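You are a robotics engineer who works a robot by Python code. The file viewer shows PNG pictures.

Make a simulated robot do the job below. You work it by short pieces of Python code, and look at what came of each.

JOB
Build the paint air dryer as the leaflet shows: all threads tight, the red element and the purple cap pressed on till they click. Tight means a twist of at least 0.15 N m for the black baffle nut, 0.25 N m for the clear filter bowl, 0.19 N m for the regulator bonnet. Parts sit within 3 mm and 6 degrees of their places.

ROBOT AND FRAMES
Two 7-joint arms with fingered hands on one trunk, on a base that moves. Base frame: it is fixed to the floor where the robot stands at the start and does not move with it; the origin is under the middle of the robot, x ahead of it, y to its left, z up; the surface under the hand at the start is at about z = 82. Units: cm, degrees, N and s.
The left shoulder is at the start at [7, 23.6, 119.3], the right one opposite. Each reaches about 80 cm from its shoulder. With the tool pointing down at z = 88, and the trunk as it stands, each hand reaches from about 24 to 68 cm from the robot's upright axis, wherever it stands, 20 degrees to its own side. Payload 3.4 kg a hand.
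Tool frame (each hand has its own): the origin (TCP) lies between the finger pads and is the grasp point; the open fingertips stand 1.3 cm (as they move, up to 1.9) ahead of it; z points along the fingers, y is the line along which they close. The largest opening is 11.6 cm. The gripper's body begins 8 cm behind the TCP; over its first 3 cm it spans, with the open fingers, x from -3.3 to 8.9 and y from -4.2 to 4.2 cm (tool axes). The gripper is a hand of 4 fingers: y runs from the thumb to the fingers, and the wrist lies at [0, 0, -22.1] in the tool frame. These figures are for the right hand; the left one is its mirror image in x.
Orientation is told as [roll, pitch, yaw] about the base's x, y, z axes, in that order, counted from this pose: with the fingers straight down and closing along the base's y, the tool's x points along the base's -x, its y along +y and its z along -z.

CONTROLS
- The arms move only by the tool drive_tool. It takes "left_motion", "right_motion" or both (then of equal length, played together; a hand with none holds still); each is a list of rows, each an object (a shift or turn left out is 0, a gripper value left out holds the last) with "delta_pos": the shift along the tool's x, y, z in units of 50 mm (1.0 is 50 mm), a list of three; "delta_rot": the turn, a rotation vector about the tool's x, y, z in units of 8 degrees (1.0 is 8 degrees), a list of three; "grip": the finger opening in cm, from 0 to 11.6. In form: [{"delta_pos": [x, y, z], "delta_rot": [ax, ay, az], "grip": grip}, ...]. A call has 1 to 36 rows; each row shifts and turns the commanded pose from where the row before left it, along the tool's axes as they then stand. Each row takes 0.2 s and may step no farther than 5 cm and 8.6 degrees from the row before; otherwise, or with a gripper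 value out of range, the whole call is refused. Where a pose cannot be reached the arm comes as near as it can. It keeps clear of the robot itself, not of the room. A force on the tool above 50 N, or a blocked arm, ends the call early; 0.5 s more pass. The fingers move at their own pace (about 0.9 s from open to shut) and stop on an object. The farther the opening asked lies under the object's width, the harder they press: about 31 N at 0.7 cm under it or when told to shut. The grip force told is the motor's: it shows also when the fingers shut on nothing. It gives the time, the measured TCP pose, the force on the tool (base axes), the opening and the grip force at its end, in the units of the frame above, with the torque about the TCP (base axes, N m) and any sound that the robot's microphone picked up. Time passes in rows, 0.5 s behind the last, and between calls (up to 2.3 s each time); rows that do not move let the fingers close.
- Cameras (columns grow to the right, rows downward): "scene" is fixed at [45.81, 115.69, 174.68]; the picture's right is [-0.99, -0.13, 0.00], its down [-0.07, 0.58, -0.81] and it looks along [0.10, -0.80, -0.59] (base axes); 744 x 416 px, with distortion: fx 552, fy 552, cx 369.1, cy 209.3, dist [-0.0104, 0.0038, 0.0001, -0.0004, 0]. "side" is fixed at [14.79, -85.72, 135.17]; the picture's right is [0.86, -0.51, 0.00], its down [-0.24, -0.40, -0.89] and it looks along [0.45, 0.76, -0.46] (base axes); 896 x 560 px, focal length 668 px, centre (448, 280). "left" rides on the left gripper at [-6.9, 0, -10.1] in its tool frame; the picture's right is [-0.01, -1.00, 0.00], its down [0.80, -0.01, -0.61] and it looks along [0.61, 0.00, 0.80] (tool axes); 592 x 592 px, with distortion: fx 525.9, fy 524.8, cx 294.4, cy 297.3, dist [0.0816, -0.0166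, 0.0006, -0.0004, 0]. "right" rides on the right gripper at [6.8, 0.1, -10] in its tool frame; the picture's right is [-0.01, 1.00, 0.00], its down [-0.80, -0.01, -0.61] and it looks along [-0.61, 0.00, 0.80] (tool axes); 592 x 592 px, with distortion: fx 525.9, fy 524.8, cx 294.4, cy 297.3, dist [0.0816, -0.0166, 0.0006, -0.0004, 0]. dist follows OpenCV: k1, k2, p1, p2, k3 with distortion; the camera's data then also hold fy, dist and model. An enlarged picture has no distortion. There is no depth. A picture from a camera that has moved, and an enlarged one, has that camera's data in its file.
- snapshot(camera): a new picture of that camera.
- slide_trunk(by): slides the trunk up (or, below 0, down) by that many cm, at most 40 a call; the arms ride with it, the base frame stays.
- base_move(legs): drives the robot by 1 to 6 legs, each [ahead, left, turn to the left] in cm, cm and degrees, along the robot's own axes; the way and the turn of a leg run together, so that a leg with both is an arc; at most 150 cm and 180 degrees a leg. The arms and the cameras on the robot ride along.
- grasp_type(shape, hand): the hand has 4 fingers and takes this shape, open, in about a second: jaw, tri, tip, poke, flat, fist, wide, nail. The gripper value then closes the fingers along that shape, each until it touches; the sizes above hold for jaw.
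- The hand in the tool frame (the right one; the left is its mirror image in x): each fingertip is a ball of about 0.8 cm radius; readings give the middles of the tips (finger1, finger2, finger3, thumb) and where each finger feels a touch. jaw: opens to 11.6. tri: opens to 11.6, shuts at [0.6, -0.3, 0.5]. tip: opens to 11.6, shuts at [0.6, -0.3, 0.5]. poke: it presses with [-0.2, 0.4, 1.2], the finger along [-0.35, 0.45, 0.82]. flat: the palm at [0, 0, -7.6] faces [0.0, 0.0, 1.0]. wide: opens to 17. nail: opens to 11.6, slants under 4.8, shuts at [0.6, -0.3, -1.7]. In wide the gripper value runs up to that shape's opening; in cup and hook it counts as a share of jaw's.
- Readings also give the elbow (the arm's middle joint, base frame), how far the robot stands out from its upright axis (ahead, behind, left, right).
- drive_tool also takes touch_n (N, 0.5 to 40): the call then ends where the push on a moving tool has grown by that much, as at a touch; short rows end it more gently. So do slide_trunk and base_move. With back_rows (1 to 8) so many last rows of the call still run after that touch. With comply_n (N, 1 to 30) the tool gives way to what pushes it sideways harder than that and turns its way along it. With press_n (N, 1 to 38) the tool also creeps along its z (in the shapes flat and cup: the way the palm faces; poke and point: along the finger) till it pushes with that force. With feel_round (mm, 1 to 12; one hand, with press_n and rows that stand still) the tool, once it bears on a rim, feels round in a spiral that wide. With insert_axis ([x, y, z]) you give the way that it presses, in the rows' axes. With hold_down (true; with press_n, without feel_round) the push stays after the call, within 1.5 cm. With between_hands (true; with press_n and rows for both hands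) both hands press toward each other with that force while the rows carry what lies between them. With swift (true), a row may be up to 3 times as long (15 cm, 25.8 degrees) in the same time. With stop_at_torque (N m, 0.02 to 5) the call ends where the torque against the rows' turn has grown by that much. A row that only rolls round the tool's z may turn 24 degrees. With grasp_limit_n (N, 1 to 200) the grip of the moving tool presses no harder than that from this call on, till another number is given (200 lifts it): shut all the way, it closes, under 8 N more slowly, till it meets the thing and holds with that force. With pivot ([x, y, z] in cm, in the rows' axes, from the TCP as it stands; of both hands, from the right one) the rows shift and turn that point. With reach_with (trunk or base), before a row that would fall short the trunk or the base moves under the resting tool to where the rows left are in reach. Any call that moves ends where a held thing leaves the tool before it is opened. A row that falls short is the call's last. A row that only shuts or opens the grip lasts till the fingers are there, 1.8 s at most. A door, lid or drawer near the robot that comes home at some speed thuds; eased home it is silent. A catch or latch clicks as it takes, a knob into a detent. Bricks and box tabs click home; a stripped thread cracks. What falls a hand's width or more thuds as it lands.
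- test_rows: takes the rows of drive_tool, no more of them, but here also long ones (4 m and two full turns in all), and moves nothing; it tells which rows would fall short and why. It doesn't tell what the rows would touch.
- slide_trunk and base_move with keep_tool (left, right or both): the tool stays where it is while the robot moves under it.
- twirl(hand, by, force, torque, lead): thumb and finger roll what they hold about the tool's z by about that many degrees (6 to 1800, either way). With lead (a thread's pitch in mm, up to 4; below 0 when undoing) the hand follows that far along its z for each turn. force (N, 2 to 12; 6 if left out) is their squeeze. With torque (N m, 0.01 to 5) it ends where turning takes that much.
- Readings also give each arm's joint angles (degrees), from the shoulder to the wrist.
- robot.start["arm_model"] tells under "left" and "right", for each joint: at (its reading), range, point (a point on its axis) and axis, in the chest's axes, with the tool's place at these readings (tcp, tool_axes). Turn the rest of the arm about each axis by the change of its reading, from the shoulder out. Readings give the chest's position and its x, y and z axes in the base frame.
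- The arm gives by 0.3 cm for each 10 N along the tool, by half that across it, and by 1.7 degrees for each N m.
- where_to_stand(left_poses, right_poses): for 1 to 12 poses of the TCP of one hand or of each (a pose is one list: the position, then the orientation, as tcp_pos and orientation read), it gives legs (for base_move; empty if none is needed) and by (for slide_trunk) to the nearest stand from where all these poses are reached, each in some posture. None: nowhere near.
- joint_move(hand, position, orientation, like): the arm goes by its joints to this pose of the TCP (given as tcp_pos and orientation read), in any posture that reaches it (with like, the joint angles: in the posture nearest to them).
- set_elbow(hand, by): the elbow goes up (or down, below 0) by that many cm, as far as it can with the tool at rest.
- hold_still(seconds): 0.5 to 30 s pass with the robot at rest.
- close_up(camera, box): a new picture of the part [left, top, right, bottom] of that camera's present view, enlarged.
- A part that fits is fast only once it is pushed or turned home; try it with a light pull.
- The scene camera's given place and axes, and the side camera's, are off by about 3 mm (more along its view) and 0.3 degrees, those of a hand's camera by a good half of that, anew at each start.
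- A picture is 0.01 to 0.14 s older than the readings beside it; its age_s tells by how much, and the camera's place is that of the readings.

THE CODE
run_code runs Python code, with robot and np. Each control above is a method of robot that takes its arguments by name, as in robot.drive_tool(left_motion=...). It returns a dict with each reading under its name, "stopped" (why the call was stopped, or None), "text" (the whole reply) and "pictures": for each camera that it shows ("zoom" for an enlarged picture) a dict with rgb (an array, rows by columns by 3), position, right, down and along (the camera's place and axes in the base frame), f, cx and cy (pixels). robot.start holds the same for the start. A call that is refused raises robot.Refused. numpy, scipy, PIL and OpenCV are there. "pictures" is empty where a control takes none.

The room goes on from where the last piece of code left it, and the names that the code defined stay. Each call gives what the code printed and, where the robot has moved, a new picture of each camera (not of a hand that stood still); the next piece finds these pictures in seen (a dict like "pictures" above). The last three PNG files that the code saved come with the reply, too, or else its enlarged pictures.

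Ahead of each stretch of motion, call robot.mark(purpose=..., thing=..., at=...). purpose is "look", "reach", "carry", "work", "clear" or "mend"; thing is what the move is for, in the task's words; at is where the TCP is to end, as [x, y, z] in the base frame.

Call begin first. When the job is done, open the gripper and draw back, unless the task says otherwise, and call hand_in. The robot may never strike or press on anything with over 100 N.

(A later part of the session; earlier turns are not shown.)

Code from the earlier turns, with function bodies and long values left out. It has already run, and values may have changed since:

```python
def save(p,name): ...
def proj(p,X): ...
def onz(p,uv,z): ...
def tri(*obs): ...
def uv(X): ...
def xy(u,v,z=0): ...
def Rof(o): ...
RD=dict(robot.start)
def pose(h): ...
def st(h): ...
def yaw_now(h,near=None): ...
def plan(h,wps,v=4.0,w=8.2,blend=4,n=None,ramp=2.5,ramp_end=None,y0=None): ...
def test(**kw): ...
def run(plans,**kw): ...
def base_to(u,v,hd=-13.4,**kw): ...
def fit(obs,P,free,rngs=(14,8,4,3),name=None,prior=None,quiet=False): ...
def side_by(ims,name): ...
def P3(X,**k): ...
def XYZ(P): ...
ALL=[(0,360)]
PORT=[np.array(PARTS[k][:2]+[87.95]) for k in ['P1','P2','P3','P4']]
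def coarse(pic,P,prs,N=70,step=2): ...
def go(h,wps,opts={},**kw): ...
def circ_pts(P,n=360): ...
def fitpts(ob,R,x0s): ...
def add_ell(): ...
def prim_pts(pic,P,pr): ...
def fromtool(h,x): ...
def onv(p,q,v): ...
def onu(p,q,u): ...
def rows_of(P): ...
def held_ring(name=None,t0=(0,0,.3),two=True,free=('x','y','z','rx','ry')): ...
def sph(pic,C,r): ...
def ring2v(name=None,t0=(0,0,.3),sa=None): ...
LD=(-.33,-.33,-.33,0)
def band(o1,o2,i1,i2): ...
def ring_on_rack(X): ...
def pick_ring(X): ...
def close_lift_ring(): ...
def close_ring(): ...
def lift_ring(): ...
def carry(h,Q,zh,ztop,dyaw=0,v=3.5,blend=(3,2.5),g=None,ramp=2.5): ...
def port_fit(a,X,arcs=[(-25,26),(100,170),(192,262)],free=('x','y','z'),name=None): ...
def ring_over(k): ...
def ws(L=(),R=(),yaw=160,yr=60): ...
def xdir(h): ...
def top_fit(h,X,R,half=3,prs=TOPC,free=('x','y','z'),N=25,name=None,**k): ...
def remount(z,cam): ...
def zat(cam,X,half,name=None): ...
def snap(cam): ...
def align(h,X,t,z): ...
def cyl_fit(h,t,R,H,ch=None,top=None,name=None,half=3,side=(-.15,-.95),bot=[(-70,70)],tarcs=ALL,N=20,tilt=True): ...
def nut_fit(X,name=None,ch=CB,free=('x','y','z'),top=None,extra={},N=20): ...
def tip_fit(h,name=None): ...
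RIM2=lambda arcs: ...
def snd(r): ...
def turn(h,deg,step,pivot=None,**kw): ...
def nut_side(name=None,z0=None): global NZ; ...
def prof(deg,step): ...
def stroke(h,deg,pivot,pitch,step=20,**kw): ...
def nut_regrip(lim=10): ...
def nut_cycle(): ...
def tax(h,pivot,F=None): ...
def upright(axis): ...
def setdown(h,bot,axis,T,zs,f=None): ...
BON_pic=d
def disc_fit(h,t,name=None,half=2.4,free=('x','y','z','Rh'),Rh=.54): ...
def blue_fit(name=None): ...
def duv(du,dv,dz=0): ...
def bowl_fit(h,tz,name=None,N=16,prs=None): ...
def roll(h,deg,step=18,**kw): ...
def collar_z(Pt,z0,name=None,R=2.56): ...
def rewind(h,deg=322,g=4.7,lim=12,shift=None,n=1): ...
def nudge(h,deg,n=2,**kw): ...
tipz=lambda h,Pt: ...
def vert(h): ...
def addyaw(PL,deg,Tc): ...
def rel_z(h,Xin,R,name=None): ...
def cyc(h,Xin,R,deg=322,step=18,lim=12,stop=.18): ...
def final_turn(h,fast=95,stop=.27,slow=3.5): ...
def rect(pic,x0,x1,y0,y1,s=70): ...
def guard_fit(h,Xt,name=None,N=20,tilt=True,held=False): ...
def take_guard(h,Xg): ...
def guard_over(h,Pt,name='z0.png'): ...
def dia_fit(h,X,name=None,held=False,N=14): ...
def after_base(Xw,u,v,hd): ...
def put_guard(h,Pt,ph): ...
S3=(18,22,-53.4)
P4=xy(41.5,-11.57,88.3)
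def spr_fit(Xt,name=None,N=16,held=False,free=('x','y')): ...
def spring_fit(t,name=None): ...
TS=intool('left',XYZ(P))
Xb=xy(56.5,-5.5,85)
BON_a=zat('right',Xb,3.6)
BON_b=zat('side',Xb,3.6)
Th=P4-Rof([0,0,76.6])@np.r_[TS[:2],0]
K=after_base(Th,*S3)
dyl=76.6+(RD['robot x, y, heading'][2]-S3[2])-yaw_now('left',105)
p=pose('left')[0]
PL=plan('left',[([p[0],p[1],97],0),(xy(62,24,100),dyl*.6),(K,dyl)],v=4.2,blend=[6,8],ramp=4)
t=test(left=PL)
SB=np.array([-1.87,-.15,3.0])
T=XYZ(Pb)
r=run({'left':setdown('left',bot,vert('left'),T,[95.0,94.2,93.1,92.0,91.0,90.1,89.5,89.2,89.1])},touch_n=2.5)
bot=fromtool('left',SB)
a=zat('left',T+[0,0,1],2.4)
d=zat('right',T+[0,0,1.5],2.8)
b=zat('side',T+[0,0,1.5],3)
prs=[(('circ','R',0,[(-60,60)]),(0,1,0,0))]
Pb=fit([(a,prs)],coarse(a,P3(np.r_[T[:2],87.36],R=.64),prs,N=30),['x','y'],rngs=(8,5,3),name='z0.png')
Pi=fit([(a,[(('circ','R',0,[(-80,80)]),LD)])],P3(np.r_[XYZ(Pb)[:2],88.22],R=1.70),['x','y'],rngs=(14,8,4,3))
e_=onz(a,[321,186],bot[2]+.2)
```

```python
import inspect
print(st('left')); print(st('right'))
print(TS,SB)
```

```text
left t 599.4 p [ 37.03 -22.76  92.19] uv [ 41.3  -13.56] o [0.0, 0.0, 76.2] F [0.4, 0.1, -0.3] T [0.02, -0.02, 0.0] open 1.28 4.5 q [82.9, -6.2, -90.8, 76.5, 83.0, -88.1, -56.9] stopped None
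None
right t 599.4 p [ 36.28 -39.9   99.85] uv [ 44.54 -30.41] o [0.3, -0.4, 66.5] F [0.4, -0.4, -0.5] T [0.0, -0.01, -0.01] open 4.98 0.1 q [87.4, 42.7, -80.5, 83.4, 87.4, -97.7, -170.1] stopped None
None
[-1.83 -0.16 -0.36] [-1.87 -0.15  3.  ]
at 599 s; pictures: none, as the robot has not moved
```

```python
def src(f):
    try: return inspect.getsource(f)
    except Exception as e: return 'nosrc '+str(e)
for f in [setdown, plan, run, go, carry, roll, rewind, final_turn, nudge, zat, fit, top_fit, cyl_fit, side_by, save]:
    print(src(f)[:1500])
for c in ['left','right','scene','side']:
    r=robot.snapshot(camera=c)
    from PIL import Image
    Image.fromarray(r['pictures'][c]['rgb']).save(f'now_{c}.png')
```

```text
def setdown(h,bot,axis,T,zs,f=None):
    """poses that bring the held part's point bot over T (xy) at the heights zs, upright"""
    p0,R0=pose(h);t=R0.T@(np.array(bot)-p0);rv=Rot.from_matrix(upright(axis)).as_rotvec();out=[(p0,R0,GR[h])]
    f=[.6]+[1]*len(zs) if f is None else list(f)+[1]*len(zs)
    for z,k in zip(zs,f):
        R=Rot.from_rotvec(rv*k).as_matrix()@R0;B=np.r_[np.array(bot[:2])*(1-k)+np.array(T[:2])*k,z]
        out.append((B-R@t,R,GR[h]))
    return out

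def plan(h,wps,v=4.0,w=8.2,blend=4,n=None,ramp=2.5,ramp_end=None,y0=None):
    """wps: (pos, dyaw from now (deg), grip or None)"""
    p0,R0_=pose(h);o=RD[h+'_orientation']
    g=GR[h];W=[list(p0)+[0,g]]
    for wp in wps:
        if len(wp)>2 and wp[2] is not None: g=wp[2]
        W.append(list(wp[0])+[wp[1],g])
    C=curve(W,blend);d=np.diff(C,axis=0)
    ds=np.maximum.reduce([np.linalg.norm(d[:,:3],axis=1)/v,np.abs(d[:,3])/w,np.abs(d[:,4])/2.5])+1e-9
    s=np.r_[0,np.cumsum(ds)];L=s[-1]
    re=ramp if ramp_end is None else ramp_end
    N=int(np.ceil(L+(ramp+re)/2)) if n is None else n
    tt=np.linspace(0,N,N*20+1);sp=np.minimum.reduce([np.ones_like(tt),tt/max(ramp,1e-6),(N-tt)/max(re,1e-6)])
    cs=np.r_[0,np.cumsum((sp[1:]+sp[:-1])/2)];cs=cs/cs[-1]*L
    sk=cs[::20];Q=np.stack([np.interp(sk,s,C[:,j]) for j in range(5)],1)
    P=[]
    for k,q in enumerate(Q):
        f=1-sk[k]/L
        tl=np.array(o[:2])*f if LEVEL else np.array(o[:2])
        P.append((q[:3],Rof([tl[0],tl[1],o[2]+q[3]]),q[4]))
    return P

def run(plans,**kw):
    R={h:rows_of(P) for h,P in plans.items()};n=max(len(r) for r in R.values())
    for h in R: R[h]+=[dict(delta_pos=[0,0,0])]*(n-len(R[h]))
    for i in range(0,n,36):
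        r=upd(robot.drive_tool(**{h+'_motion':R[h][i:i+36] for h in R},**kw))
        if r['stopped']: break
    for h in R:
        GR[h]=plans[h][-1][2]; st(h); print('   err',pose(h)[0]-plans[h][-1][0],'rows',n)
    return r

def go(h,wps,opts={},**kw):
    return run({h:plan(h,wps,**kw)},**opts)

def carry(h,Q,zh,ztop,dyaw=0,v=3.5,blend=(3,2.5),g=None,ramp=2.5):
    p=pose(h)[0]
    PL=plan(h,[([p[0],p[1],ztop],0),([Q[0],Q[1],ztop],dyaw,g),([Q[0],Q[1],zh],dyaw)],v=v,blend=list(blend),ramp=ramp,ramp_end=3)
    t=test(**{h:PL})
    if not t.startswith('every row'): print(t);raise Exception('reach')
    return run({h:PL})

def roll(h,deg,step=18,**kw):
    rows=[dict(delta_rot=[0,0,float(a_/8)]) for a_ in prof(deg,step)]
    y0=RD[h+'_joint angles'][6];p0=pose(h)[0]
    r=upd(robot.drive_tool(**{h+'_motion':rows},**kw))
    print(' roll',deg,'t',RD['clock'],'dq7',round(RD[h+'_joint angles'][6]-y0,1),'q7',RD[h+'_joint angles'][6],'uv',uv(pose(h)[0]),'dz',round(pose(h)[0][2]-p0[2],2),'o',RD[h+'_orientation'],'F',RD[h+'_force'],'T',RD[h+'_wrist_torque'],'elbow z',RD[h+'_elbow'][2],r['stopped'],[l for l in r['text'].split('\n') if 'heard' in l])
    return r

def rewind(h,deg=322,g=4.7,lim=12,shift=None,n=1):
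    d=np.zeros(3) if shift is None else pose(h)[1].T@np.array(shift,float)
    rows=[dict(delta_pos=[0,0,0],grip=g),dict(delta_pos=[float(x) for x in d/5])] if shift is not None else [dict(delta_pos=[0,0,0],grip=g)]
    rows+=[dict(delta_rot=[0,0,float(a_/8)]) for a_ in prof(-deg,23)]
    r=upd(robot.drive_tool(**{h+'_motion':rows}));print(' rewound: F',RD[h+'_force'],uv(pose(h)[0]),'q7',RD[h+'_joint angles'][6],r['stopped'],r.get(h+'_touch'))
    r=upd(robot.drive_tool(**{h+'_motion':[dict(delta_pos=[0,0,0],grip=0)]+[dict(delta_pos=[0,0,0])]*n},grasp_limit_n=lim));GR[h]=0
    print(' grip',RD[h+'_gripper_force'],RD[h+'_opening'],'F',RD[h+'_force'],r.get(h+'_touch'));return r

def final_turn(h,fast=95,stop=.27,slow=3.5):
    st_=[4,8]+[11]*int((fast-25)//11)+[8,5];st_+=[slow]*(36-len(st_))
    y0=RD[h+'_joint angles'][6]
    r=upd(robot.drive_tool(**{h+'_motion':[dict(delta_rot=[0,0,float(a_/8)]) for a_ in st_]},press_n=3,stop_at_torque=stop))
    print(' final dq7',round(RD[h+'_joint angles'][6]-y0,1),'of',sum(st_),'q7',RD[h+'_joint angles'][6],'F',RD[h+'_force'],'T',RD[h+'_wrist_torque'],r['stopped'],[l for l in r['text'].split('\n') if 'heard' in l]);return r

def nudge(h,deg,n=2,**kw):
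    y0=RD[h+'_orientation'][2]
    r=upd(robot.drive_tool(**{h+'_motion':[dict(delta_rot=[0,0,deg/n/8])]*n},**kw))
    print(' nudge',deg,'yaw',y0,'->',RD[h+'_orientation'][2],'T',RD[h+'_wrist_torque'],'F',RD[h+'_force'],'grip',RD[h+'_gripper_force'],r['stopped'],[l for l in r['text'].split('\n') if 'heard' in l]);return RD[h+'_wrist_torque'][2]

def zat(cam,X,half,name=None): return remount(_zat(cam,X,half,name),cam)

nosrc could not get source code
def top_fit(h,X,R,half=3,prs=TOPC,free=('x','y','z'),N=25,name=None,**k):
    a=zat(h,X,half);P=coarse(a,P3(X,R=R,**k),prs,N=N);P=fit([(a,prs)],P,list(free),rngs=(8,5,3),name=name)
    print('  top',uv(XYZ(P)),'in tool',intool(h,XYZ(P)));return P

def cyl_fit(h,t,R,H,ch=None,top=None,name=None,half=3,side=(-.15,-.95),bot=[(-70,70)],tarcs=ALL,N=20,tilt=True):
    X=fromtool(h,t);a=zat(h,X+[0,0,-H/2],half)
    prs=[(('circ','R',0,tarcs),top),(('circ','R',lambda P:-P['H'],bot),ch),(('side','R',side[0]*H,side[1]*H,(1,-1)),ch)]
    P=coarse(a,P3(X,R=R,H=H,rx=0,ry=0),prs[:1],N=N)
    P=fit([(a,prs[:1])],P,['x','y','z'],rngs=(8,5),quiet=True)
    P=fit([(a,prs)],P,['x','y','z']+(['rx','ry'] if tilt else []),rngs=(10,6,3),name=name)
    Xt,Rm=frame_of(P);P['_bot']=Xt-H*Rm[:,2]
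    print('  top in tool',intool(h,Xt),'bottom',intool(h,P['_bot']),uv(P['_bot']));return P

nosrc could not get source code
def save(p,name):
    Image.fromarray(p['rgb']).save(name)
at 599 s; pictures: now_right.png, now_scene.png, now_side.png
```

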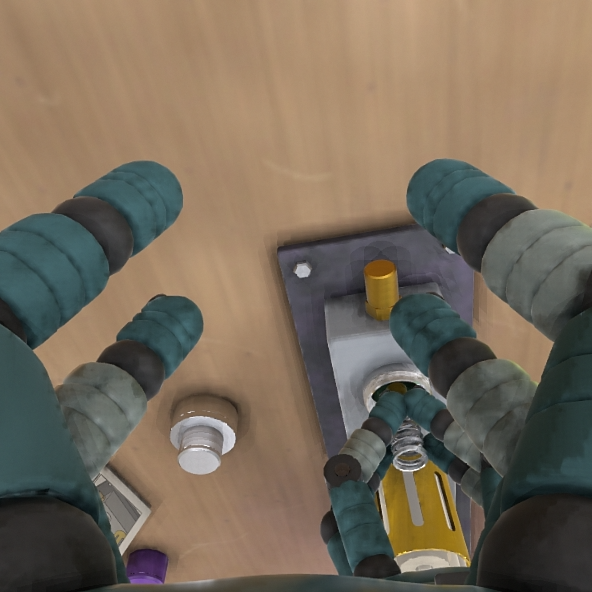

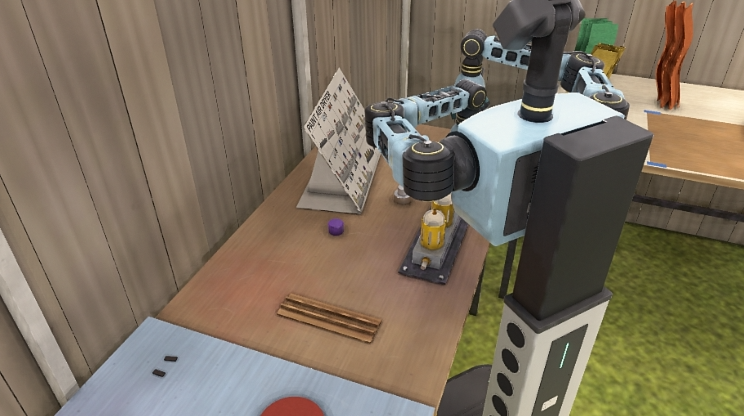

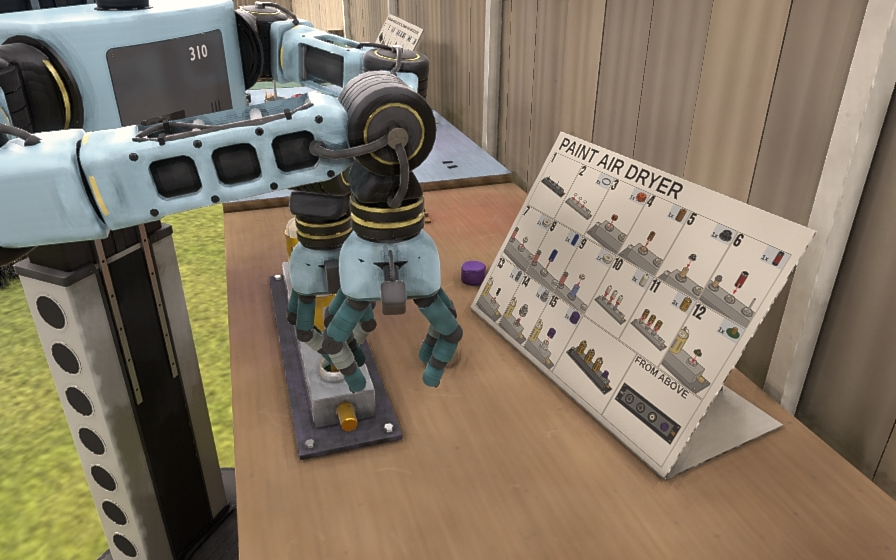

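```python
X=fromtool('left',SB); print(X,uv(X))
a=zat('left',X+[0,0,0],4); save(a,'a.png')
b=zat('right',X+[0,0,0],4); save(b,'b.png')
r=robot.close_up(camera='side',box=[470,250,630,410]); save(r['pictures']['zoom'],'c.png')
```

```text
[ 37.62 -20.98  89.19] [ 41.46 -11.69  89.19]
at 599 s; pictures: a.png, b.png, c.png
```

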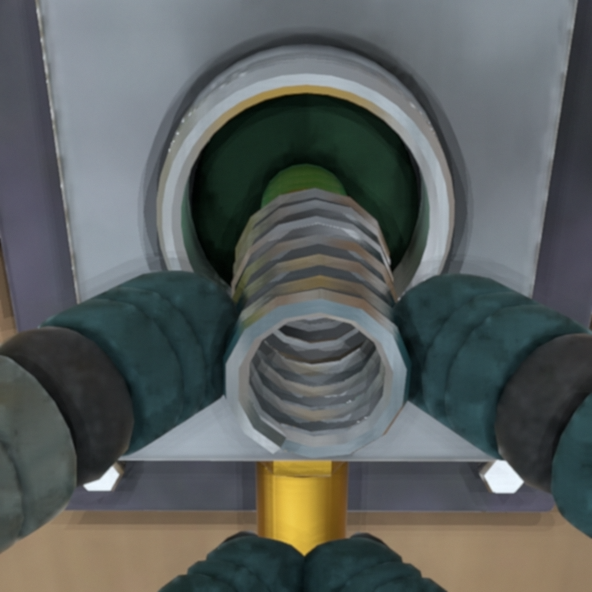

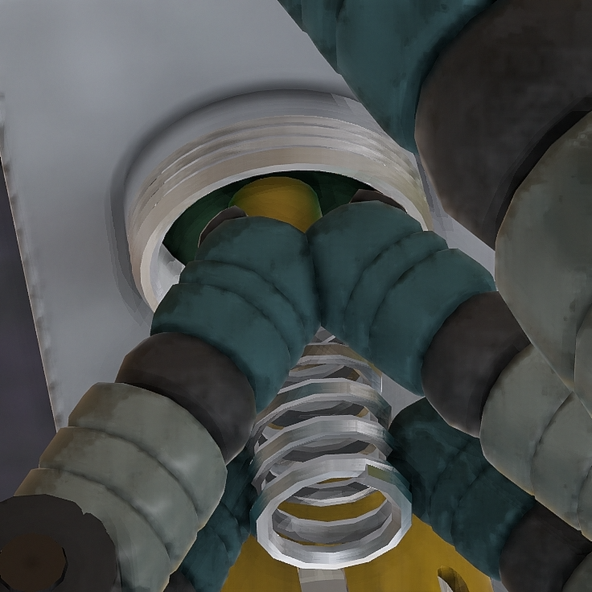

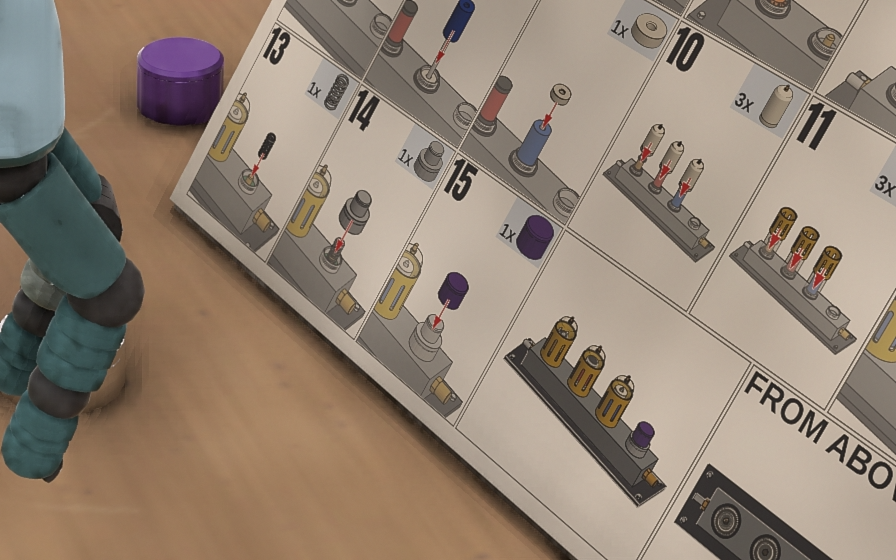

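```python
bot=fromtool('left',SB)
T=xy(41.40,-11.61)
print(T, bot, vert('left'))
PL=setdown('left',bot,vert('left'),T[:2],[89.0,88.8,88.6,88.35,88.05,87.75,87.5,87.35,87.28],f=[.7])
for p in PL: print(uv(p[0]))
robot.mark(purpose='carry',thing='spring',at=[float(x) for x in PL[-1][0]])
r=run({'left':PL},touch_n=2.5)
print(uv(fromtool('left',SB)))
a=zat('left',fromtool('left',SB)+[0,0,1.5],4); save(a,'a.png')
b=zat('right',fromtool('left',SB)+[0,0,1.5],4); save(b,'b.png')
```

```text
[ 37.58 -20.89   0.  ] [ 37.62 -20.98  89.19] [0. 0. 1.]
[ 41.3  -13.56  92.19]
[ 41.25 -13.5   92.  ]
[ 41.24 -13.48  91.8 ]
[ 41.24 -13.48  91.6 ]
[ 41.24 -13.48  91.35]
[ 41.24 -13.48  91.05]
[ 41.24 -13.48  90.75]
[ 41.24 -13.48  90.5 ]
[ 41.24 -13.48  90.35]
[ 41.24 -13.48  90.28]
left t 601.7 p [ 36.97 -22.47  90.29] uv [ 41.17 -13.29] o [0.1, 0.0, 76.2] F [-0.2, 0.0, 0.3] T [0.01, 0.01, 0.01] open 1.28 4.5 q [81.0, -6.3, -92.3, 76.2, 81.4, -86.4, -56.9] stopped None
   err [-0.02  0.2   0.01] rows 9
[ 41.33 -11.42  87.29]
at 602 s; pictures: scene, left, side, a.png, b.png
```

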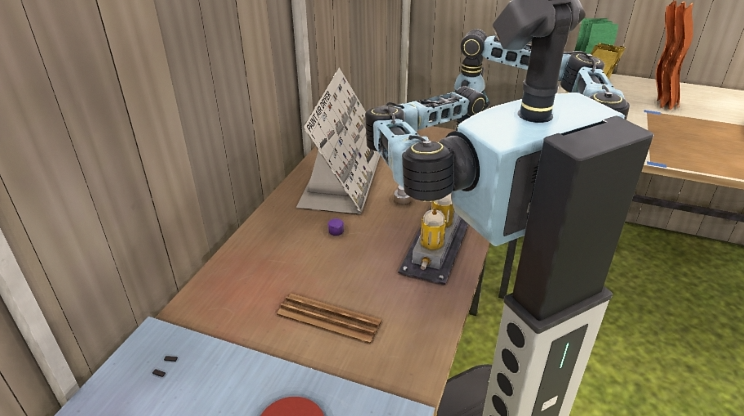

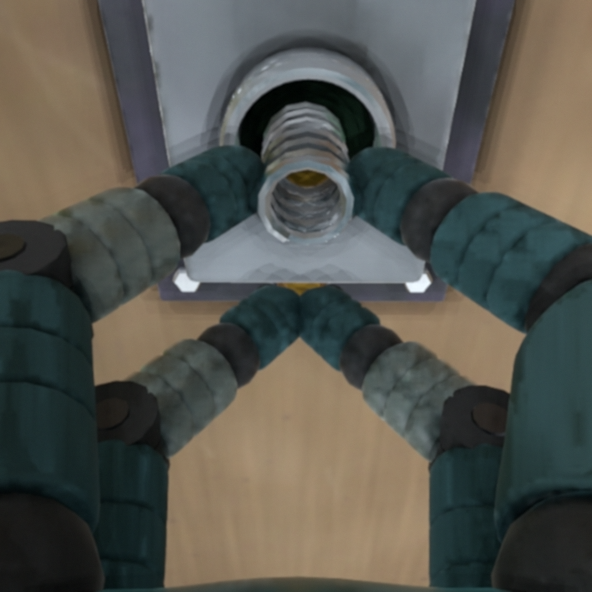

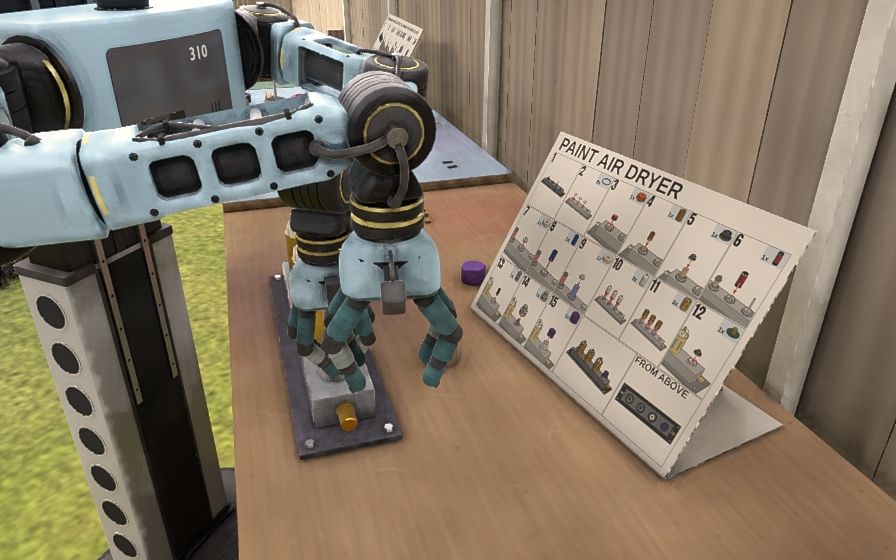

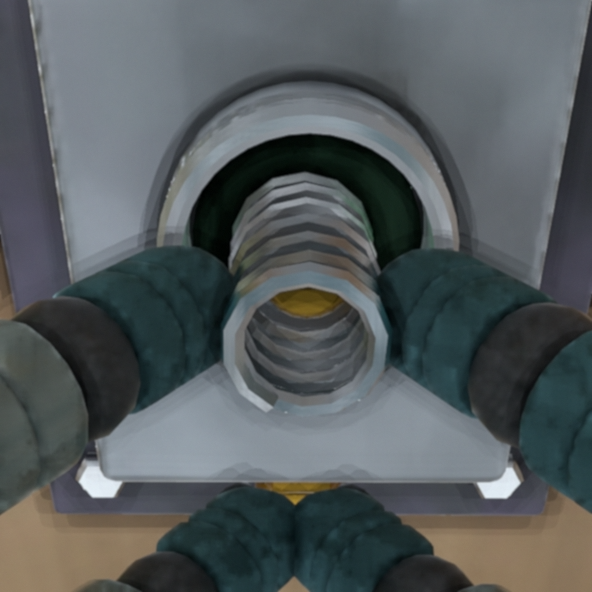

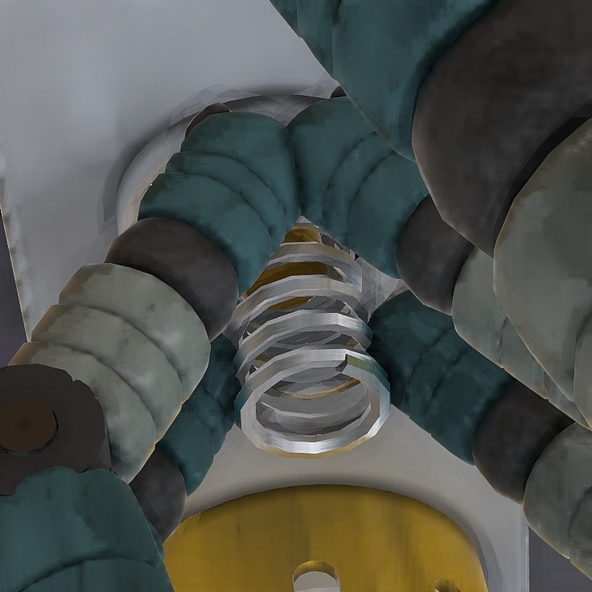

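```python
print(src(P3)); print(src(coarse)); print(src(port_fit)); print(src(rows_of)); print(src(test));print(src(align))
B0=xy(56.5,-5.5); B0[2]=84.3
b=zat('right',B0,4.5); save(b,'a.png'); BON_r=b
s=zat('scene',B0,5); save(s,'b.png'); BON_s=s
print(type(BON_a),type(BON_b),type(BON_pic))
side_by([BON_a,BON_b],'c.png') if True else None
```

```text
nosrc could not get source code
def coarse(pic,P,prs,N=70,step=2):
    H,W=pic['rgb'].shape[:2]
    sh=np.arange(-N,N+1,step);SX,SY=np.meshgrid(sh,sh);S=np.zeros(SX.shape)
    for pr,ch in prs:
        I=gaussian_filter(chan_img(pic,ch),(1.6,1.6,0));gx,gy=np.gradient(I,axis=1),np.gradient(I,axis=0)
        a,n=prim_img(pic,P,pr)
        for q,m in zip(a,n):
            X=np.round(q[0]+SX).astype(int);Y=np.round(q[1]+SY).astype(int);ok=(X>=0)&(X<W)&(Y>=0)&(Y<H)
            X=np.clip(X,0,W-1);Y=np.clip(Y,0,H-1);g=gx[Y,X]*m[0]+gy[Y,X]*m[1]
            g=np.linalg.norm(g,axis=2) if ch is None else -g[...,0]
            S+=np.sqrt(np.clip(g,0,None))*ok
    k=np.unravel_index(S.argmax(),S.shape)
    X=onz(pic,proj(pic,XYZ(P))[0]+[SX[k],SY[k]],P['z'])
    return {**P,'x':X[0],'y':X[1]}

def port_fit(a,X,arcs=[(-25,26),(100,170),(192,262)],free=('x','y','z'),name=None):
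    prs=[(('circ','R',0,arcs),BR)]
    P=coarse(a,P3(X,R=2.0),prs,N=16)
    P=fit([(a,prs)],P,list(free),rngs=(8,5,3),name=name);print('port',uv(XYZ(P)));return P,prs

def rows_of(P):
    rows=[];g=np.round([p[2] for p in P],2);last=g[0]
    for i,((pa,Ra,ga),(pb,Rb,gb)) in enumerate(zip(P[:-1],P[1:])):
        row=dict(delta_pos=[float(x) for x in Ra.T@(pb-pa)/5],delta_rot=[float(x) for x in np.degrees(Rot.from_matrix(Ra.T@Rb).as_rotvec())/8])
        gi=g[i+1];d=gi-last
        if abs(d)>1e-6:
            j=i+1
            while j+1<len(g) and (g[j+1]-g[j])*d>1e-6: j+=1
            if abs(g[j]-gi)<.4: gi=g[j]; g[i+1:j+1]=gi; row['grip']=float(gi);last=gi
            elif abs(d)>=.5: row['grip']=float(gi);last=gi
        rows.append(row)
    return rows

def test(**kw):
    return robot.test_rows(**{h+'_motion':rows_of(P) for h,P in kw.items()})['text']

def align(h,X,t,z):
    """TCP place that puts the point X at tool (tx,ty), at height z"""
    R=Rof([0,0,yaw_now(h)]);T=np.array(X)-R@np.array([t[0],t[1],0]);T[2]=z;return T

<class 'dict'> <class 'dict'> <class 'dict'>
at 602 s; pictures: a.png, b.png, c.png
```

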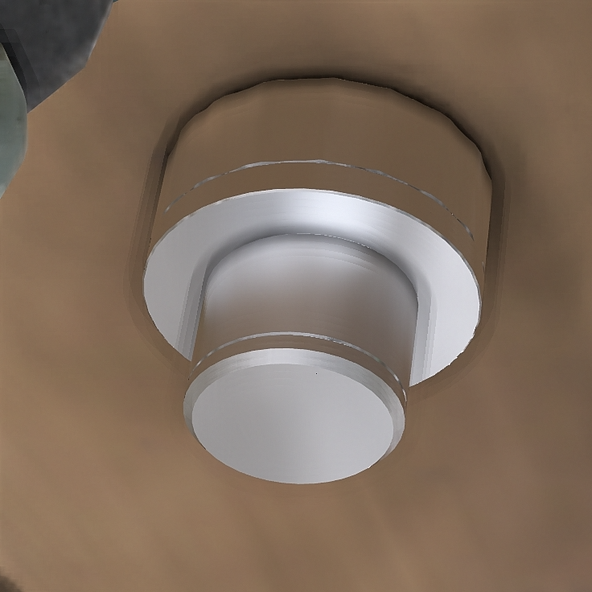

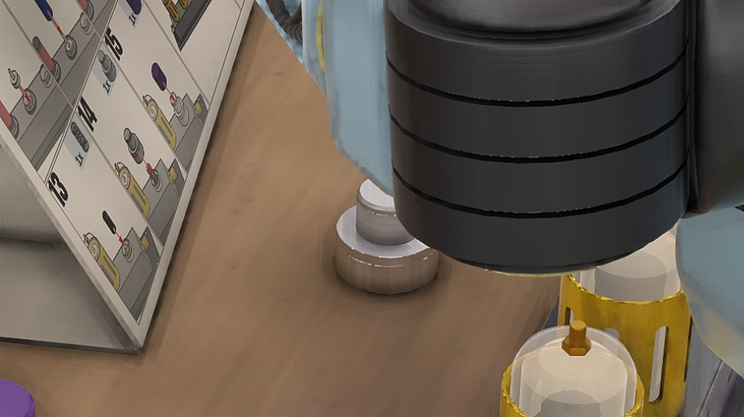

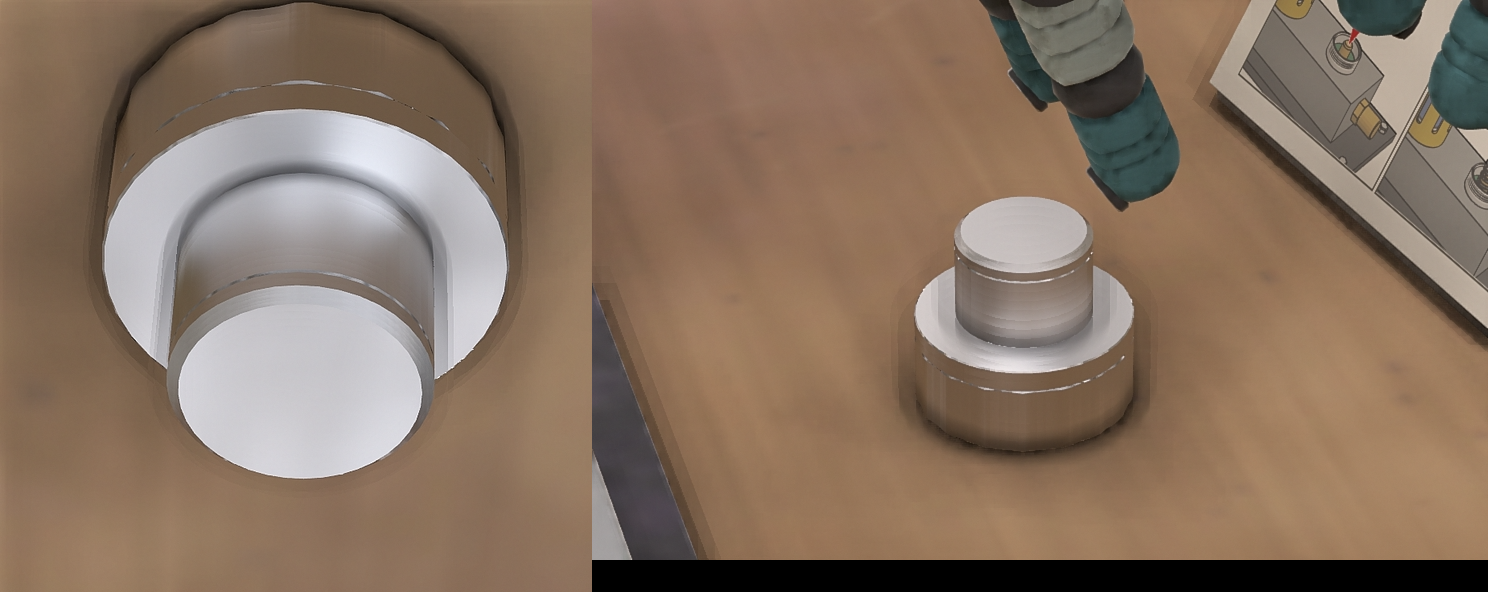

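```python
Xt=tri([BON_r,BON_b],[(292,423),(432,229)]) if False else None
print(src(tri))
print(onz(BON_r,(292,423),86.5),uv(onz(BON_r,(292,423),86.5)))
print(uv(onz(BON_a,(300,391),86.5)),uv(onz(BON_b,(432,229),86.5)))
for z in (86.3,86.5,86.7,86.9,87.1):
    print(z,uv(onz(BON_r,(292,423),z)),uv(onz(BON_a,(300,391),z)),uv(onz(BON_b,(432,229),z)))
```

```text
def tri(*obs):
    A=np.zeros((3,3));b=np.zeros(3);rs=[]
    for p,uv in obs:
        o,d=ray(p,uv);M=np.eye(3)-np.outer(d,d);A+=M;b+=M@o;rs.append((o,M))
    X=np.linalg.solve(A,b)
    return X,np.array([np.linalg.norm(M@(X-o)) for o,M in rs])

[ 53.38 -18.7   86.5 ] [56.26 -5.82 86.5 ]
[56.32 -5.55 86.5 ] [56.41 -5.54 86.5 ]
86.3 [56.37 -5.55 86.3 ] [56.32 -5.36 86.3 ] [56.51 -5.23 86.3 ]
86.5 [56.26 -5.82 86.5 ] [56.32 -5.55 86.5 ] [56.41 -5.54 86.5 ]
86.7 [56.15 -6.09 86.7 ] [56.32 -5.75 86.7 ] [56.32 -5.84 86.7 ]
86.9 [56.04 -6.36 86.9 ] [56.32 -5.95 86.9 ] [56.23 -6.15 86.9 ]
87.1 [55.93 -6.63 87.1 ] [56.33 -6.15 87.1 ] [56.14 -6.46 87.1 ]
at 602 s; pictures: none, as the robot has not moved
```

```python
X0=xy(56.35,-5.55);X0[2]=86.5
prsA=[(('circ','Rt',0,[(60,300)]),None),(('circ','R',lambda P:-P['hs'],[(-110,110)]),None),(('circ','R',lambda P:-P['H'],[(-60,60)]),None),(('circ','Rs',lambda P:-P['hs'],[(-60,60)]),None),(('side','Rs',-.4,-1.2,(1,-1)),None)]
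for nm,pic in (('a',BON_a),('b',BON_r),('c',BON_b)):
    P=P3(X0,R=2.42,Rt=1.38,Rs=1.52,hs=2.1,H=4.4)
    P=coarse(pic,P,prsA[:2],N=30)
    P=fit([(pic,prsA)],P,['x','y','R','Rt','Rs','hs','H'],rngs=(14,8,4,3),name=nm+'.png')
    print(uv(XYZ(P)),P)
```

```text
.61],
       [513.87, 434.55],
       [518.6 , 431.09],
       [524.21, 428.97]]), array([ True,  True,  True,  True,  True,  True,  True,  True,  True,  True,  True,  True,  True,  True,  True,  True,  True,  True,  True,  True,  True,
        True,  True,  True,  True,  True,  True,  True,  True,  True])), ({'position': array([ 14.82, -85.5 , 134.85]), 'right': array([ 0.86, -0.51,  0.  ]), 'down': array([-0.23, -0.4 , -0.89]), 'along': array([ 0.46,  0.76, -0.46]), 'f': 3982.6, 'cx': 483.7, 'cy': -77.4, 'age_s': 0.048, 'rgb': array([[[154, 119, 105],
        [156, 119, 106],
        [154, 118, 105],
        ...,
        [ 51,  47,  44],
        [ 50,  46,  44],
        [ 51,  46,  45]],

       [[154, 117, 103],
        [154, 118, 104],
        [154, 118, 104],
        ...,
        [ 50,  46,  43],
        [ 50,  47,  44],
        [ 50,  46,  44]],

       [[155, 118, 103],
        [153, 117, 103],
        [153, 117, 103],
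        ...,
        [ 49,  46,  42],
        [ 50,  46,  43],
        [ 51,  47,  44]],

       ...,

       [[164, 160, 160],
        [164, 160, 160],
        [165, 161, 161],
        ...,
        [162, 127,  96],
        [161, 127,  95],
        [161, 127,  95]],

       [[163, 160, 160],
        [163, 160, 159],
        [163, 160, 159],
        ...,
        [160, 126,  95],
        [162, 128,  96],
        [161, 127,  95]],

       [[162, 159, 159],
        [163, 161, 159],
        [163, 161, 158],
        ...,
        [162, 126,  96],
        [160, 125,  93],
        [160, 124,  92]]], shape=(560, 896, 3), dtype=uint8), 'cam': 'side', '_cNone': array([[[154.34, 118.27, 104.44],
        [154.34, 118.27, 104.54],
        [154.16, 118.28, 104.51],
        ...,
        [ 49.62,  45.64,  42.95],
        [ 50.15,  46.09,  43.74],
        [ 50.39,  46.17,  44.16]],

       [[154.01, 117.85, 103.79],
        [153.9 , 117.87, 103.91],
        [153.61, 117.91, 103.91],
        ...,
        [ 49.41,  45.47,  42.65],
        [ 49.96,  46.02,  43.38],
        [ 50.23,  46.19,  43.79]],

       [[153.34, 117.38, 103.04],
        [153.18, 117.39, 103.21],
        [152.88, 117.47, 103.28],
        ...,
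        [ 48.99,  45.11,  42.21],
        [ 49.58,  45.74,  42.84],
        [ 49.94,  46.03,  43.21]],

       ...,

       [[163.65, 160.26, 159.81],
        [163.75, 160.38, 159.83],
        [163.87, 160.59, 159.95],
        ...,
        [161.12, 126.87,  95.25],
        [161.17, 126.83,  95.08],
        [161.12, 126.81,  94.92]],

       [[163.18, 160.05, 159.53],
        [163.3 , 160.27, 159.46],
        [163.43, 160.52, 159.46],
        ...,
        [160.85, 126.48,  95.08],
        [160.94, 126.4 ,  94.75],
        [160.87, 126.29,  94.43]],

       [[162.8 , 159.95, 159.25],
        [162.96, 160.25, 159.12],
        [163.13, 160.55, 159.05],
        ...,
        [160.66, 126.09,  94.85],
        [160.73, 125.89,  94.34],
        [160.62, 125.67,  93.84]]], shape=(560, 896, 3), dtype=float32)}, ('circ', 'Rs', <function <lambda> at 0x7f39d7937d80>, [(-60, 60)]), array([[374.19, 330.38],
       [376.7 , 332.5 ],
       [379.48, 334.5 ],
       [382.66, 336.14],
       [385.82, 338.05],
       [389.22, 339.85],
       [392.94, 341.28],
       [396.96, 342.23],
       [400.9 , 343.73],
       [405.04, 345.  ],
       [409.45, 345.53],
       [413.87, 346.32],
       [418.38, 346.98],
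       [422.99, 347.2 ],
       [427.6 , 348.  ],
       [432.27, 348.03],
       [436.94, 347.76],
       [441.53, 346.92],
       [446.18, 347.11],
       [450.89, 347.54],
       [455.61, 347.87],
       [460.19, 347.54],
       [464.49, 346.34],
       [468.47, 344.51],
       [472.22, 342.54],
       [475.62, 340.2 ],
       [478.91, 338.09],
       [482.  , 335.99],
       [485.  , 334.05],
       [487.78, 332.03]]), array([ True,  True,  True,  True,  True,  True,  True,  True,  True,  True,  True,  True,  True,  True,  True,  True,  True,  True,  True,  True,  True,
        True,  True,  True,  True,  True,  True,  True,  True,  True])), ({'position': array([ 14.82, -85.5 , 134.85]), 'right': array([ 0.86, -0.51,  0.  ]), 'down': array([-0.23, -0.4 , -0.89]), 'along': array([ 0.46,  0.76, -0.46]), 'f': 3982.6, 'cx': 483.7, 'cy': -77.4, 'age_s': 0.048, 'rgb': array([[[154, 119, 105],
        [156, 119, 106],
        [154, 118, 105],
        ...,
        [ 51,  47,  44],
        [ 50,  46,  44],
        [ 51,  46,  45]],

       [[154, 117, 103],
        [154, 118, 104],
        [154, 118, 104],
        ...,
        [ 50,  46,  43],
        [ 50,  47,  44],
        [ 50,  46,  44]],

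       [[155, 118, 103],
        [153, 117, 103],
        [153, 117, 103],
        ...,
        [ 49,  46,  42],
        [ 50,  46,  43],
        [ 51,  47,  44]],

       ...,

       [[164, 160, 160],
        [164, 160, 160],
        [165, 161, 161],
        ...,
        [162, 127,  96],
        [161, 127,  95],
        [161, 127,  95]],

       [[163, 160, 160],
        [163, 160, 159],
        [163, 160, 159],
        ...,
        [160, 126,  95],
        [162, 128,  96],
        [161, 127,  95]],

       [[162, 159, 159],
        [163, 161, 159],
        [163, 161, 158],
        ...,
        [162, 126,  96],
        [160, 125,  93],
        [160, 124,  92]]], shape=(560, 896, 3), dtype=uint8), 'cam': 'side', '_cNone': array([[[154.34, 118.27, 104.44],
        [154.34, 118.27, 104.54],
        [154.16, 118.28, 104.51],
        ...,
        [ 49.62,  45.64,  42.95],
        [ 50.15,  46.09,  43.74],
        [ 50.39,  46.17,  44.16]],

       [[154.01, 117.85, 103.79],
        [153.9 , 117.87, 103.91],
        [153.61, 117.91, 103.91],
        ...,
        [ 49.41,  45.47,  42.65],
        [ 49.96,  46.02,  43.38],
        [ 50.23,  46.19,  43.79]],

       [[153.34, 117.38, 103.04],
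        [153.18, 117.39, 103.21],
        [152.88, 117.47, 103.28],
        ...,
        [ 48.99,  45.11,  42.21],
        [ 49.58,  45.74,  42.84],
        [ 49.94,  46.03,  43.21]],

       ...,

       [[163.65, 160.26, 159.81],
        [163.75, 160.38, 159.83],
        [163.87, 160.59, 159.95],
        ...,
        [161.12, 126.87,  95.25],
        [161.17, 126.83,  95.08],
        [161.12, 126.81,  94.92]],

       [[163.18, 160.05, 159.53],
        [163.3 , 160.27, 159.46],
        [163.43, 160.52, 159.46],
        ...,
        [160.85, 126.48,  95.08],
        [160.94, 126.4 ,  94.75],
        [160.87, 126.29,  94.43]],

       [[162.8 , 159.95, 159.25],
        [162.96, 160.25, 159.12],
        [163.13, 160.55, 159.05],
        ...,
        [160.66, 126.09,  94.85],
        [160.73, 125.89,  94.34],
        [160.62, 125.67,  93.84]]], shape=(560, 896, 3), dtype=float32)}, ('side', 'Rs', -0.4, -1.2, (1, -1)), array([[498.58, 244.94],
       [497.84, 246.5 ],
       [497.03, 248.05],
       [496.22, 249.61],
       [498.87, 251.18],
       [498.61, 252.74],
       [498.55, 254.29],
       [495.19, 255.83],
       [497.77, 257.4 ],
       [497.6 , 258.96],
       [497.3 , 260.51],
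       [497.13, 262.06],
       [501.15, 263.64],
       [501.14, 265.19],
       [501.13, 266.75],
       [501.12, 268.3 ],
       [501.07, 269.85],
       [501.07, 271.4 ],
       [501.07, 272.95],
       [501.07, 274.5 ],
       [364.94, 245.57],
       [365.6 , 247.13],
       [366.13, 248.68],
       [367.07, 250.23],
       [367.59, 251.78],
       [368.61, 253.33],
       [362.1 , 254.97],
       [365.1 , 256.49],
       [365.16, 258.04],
       [365.23, 259.6 ],
       [365.3 , 261.15],
       [362.35, 262.75],
       [362.78, 264.3 ],
       [362.87, 265.85],
       [362.84, 267.4 ],
       [362.81, 268.95],
       [362.85, 270.51],
       [362.86, 272.06],
       [362.88, 273.61],
       [362.9 , 275.16]]), array([ True,  True,  True,  True,  True,  True,  True, False,  True,  True,  True,  True,  True,  True,  True,  True,  True,  True,  True,  True,  True,
        True,  True,  True,  True, False, False,  True,  True,  True,  True, False,  True,  True,  True,  True,  True,  True,  True,  True]))]}
at 602 s; pictures: a.png, b.png, c.png
```

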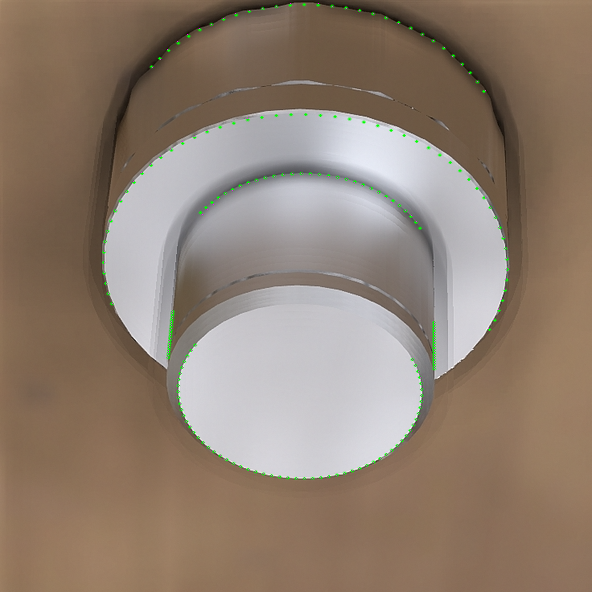

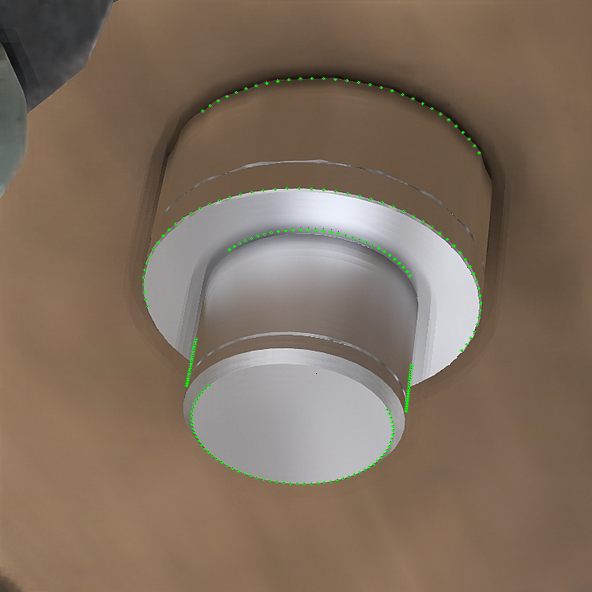

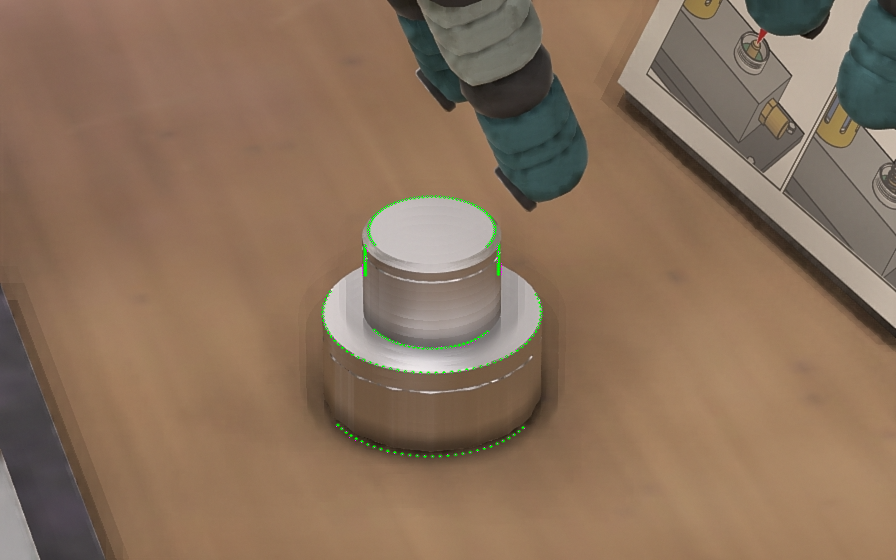

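```python
def pp(P): print(uv(XYZ(P)),{k:round(float(v),2) for k,v in P.items() if not k.startswith('_')})
for nm,pic in (('a',BON_a),('b',BON_r),('c',BON_b)):
    P=P3(X0,R=2.42,Rt=1.38,Rs=1.52,hs=2.1,H=4.4)
    P=coarse(pic,P,prsA[:2],N=30)
    P=fit([(pic,prsA)],P,['x','y','R','Rt','Rs','hs','H'],rngs=(14,8,4,3),quiet=True)
    pp(P)
print([k for k in RD.keys()])
print(RD.get('left_fingertips'),RD.get('right_fingertips'))
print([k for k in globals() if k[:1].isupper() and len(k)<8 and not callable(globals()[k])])
```

```text
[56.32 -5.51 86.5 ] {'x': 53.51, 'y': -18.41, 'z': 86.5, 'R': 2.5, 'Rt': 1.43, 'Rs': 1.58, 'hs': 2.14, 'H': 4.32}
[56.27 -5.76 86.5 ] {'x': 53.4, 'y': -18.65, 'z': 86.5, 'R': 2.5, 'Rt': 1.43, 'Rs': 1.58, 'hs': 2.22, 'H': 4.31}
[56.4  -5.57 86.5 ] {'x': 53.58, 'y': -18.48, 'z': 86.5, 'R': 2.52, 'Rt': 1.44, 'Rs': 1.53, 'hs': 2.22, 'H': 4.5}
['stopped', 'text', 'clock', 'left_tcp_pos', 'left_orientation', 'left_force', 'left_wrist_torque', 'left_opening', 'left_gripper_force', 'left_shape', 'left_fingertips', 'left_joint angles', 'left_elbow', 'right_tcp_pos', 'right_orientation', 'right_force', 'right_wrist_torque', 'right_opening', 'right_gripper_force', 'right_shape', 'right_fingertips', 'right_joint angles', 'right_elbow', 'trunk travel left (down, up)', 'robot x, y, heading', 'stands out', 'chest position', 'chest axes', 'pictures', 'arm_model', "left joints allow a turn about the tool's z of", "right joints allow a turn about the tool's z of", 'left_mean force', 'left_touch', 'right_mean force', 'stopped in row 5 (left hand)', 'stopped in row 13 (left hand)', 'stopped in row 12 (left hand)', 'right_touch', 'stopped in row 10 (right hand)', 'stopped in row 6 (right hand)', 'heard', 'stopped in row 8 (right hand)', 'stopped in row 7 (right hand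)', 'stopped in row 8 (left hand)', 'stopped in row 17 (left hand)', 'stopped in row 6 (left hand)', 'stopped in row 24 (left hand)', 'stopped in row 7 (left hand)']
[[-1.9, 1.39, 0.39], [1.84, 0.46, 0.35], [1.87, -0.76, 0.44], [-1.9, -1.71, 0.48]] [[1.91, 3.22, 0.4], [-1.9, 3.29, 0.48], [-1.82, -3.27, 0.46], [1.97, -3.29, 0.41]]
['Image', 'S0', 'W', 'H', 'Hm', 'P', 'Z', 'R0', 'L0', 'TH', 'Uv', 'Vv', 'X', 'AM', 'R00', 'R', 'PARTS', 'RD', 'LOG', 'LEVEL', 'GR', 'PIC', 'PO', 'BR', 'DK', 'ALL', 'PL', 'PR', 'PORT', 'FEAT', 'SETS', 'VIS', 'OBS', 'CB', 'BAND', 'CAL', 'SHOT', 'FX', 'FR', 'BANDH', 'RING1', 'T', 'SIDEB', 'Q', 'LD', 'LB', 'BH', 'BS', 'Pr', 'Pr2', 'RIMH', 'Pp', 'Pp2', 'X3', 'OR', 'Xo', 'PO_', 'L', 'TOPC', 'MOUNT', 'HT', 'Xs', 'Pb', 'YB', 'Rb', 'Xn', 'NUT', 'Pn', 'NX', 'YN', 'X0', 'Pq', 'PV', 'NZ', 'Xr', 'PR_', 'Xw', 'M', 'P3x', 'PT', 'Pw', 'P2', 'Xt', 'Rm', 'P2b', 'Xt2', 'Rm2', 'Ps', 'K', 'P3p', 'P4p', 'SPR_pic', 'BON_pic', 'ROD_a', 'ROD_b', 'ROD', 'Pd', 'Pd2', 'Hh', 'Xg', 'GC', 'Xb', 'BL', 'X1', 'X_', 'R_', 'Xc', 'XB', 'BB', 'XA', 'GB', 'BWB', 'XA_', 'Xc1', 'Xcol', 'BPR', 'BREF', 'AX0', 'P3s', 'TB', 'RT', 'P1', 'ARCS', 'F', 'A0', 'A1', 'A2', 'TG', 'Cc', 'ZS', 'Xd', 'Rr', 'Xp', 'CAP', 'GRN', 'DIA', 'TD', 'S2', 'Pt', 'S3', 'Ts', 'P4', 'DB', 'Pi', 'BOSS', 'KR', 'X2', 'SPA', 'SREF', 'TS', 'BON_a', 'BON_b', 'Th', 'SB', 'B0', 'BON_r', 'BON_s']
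at 602 s; pictures: none, as the robot has not moved
```

```python
Xh=fromtool('right',[0,0,-3.5])
s=zat('side',Xh,9); 
import cv2
im=s['rgb'].copy()
for y in range(-8,9):
    for z in range(-9,3):
        q=proj(s,fromtool('right',[1.9,y,z]))[0]
        cv2.circle(im,(int(q[0]),int(q[1])),2,(255,0,0) if (y%2==0 and z%2==0) else (255,255,0),-1)
        if y==8: cv2.putText(im,str(z),(int(q[0])+5,int(q[1])+4),0,.45,(255,255,255),1)
        if z==2: cv2.putText(im,str(y),(int(q[0])-5,int(q[1])+18),0,.45,(255,255,255),1)
Image.fromarray(im).save('a.png')
print(pose('right')[1], s['position'])
print(PORT if len(str(PORT))<600 else str(PORT)[:600])
```

```text
[[-0.4  -0.92 -0.  ]
 [-0.92  0.4   0.01]
 [-0.01  0.01 -1.  ]] [ 14.82 -85.5  134.85]
[array([44.03,  7.1 , 87.95]), array([41.86, -2.07, 87.95]), array([ 39.7 , -11.2 ,  87.95]), array([ 37.4 , -20.14,  87.95])]
at 602 s; pictures: a.png
```

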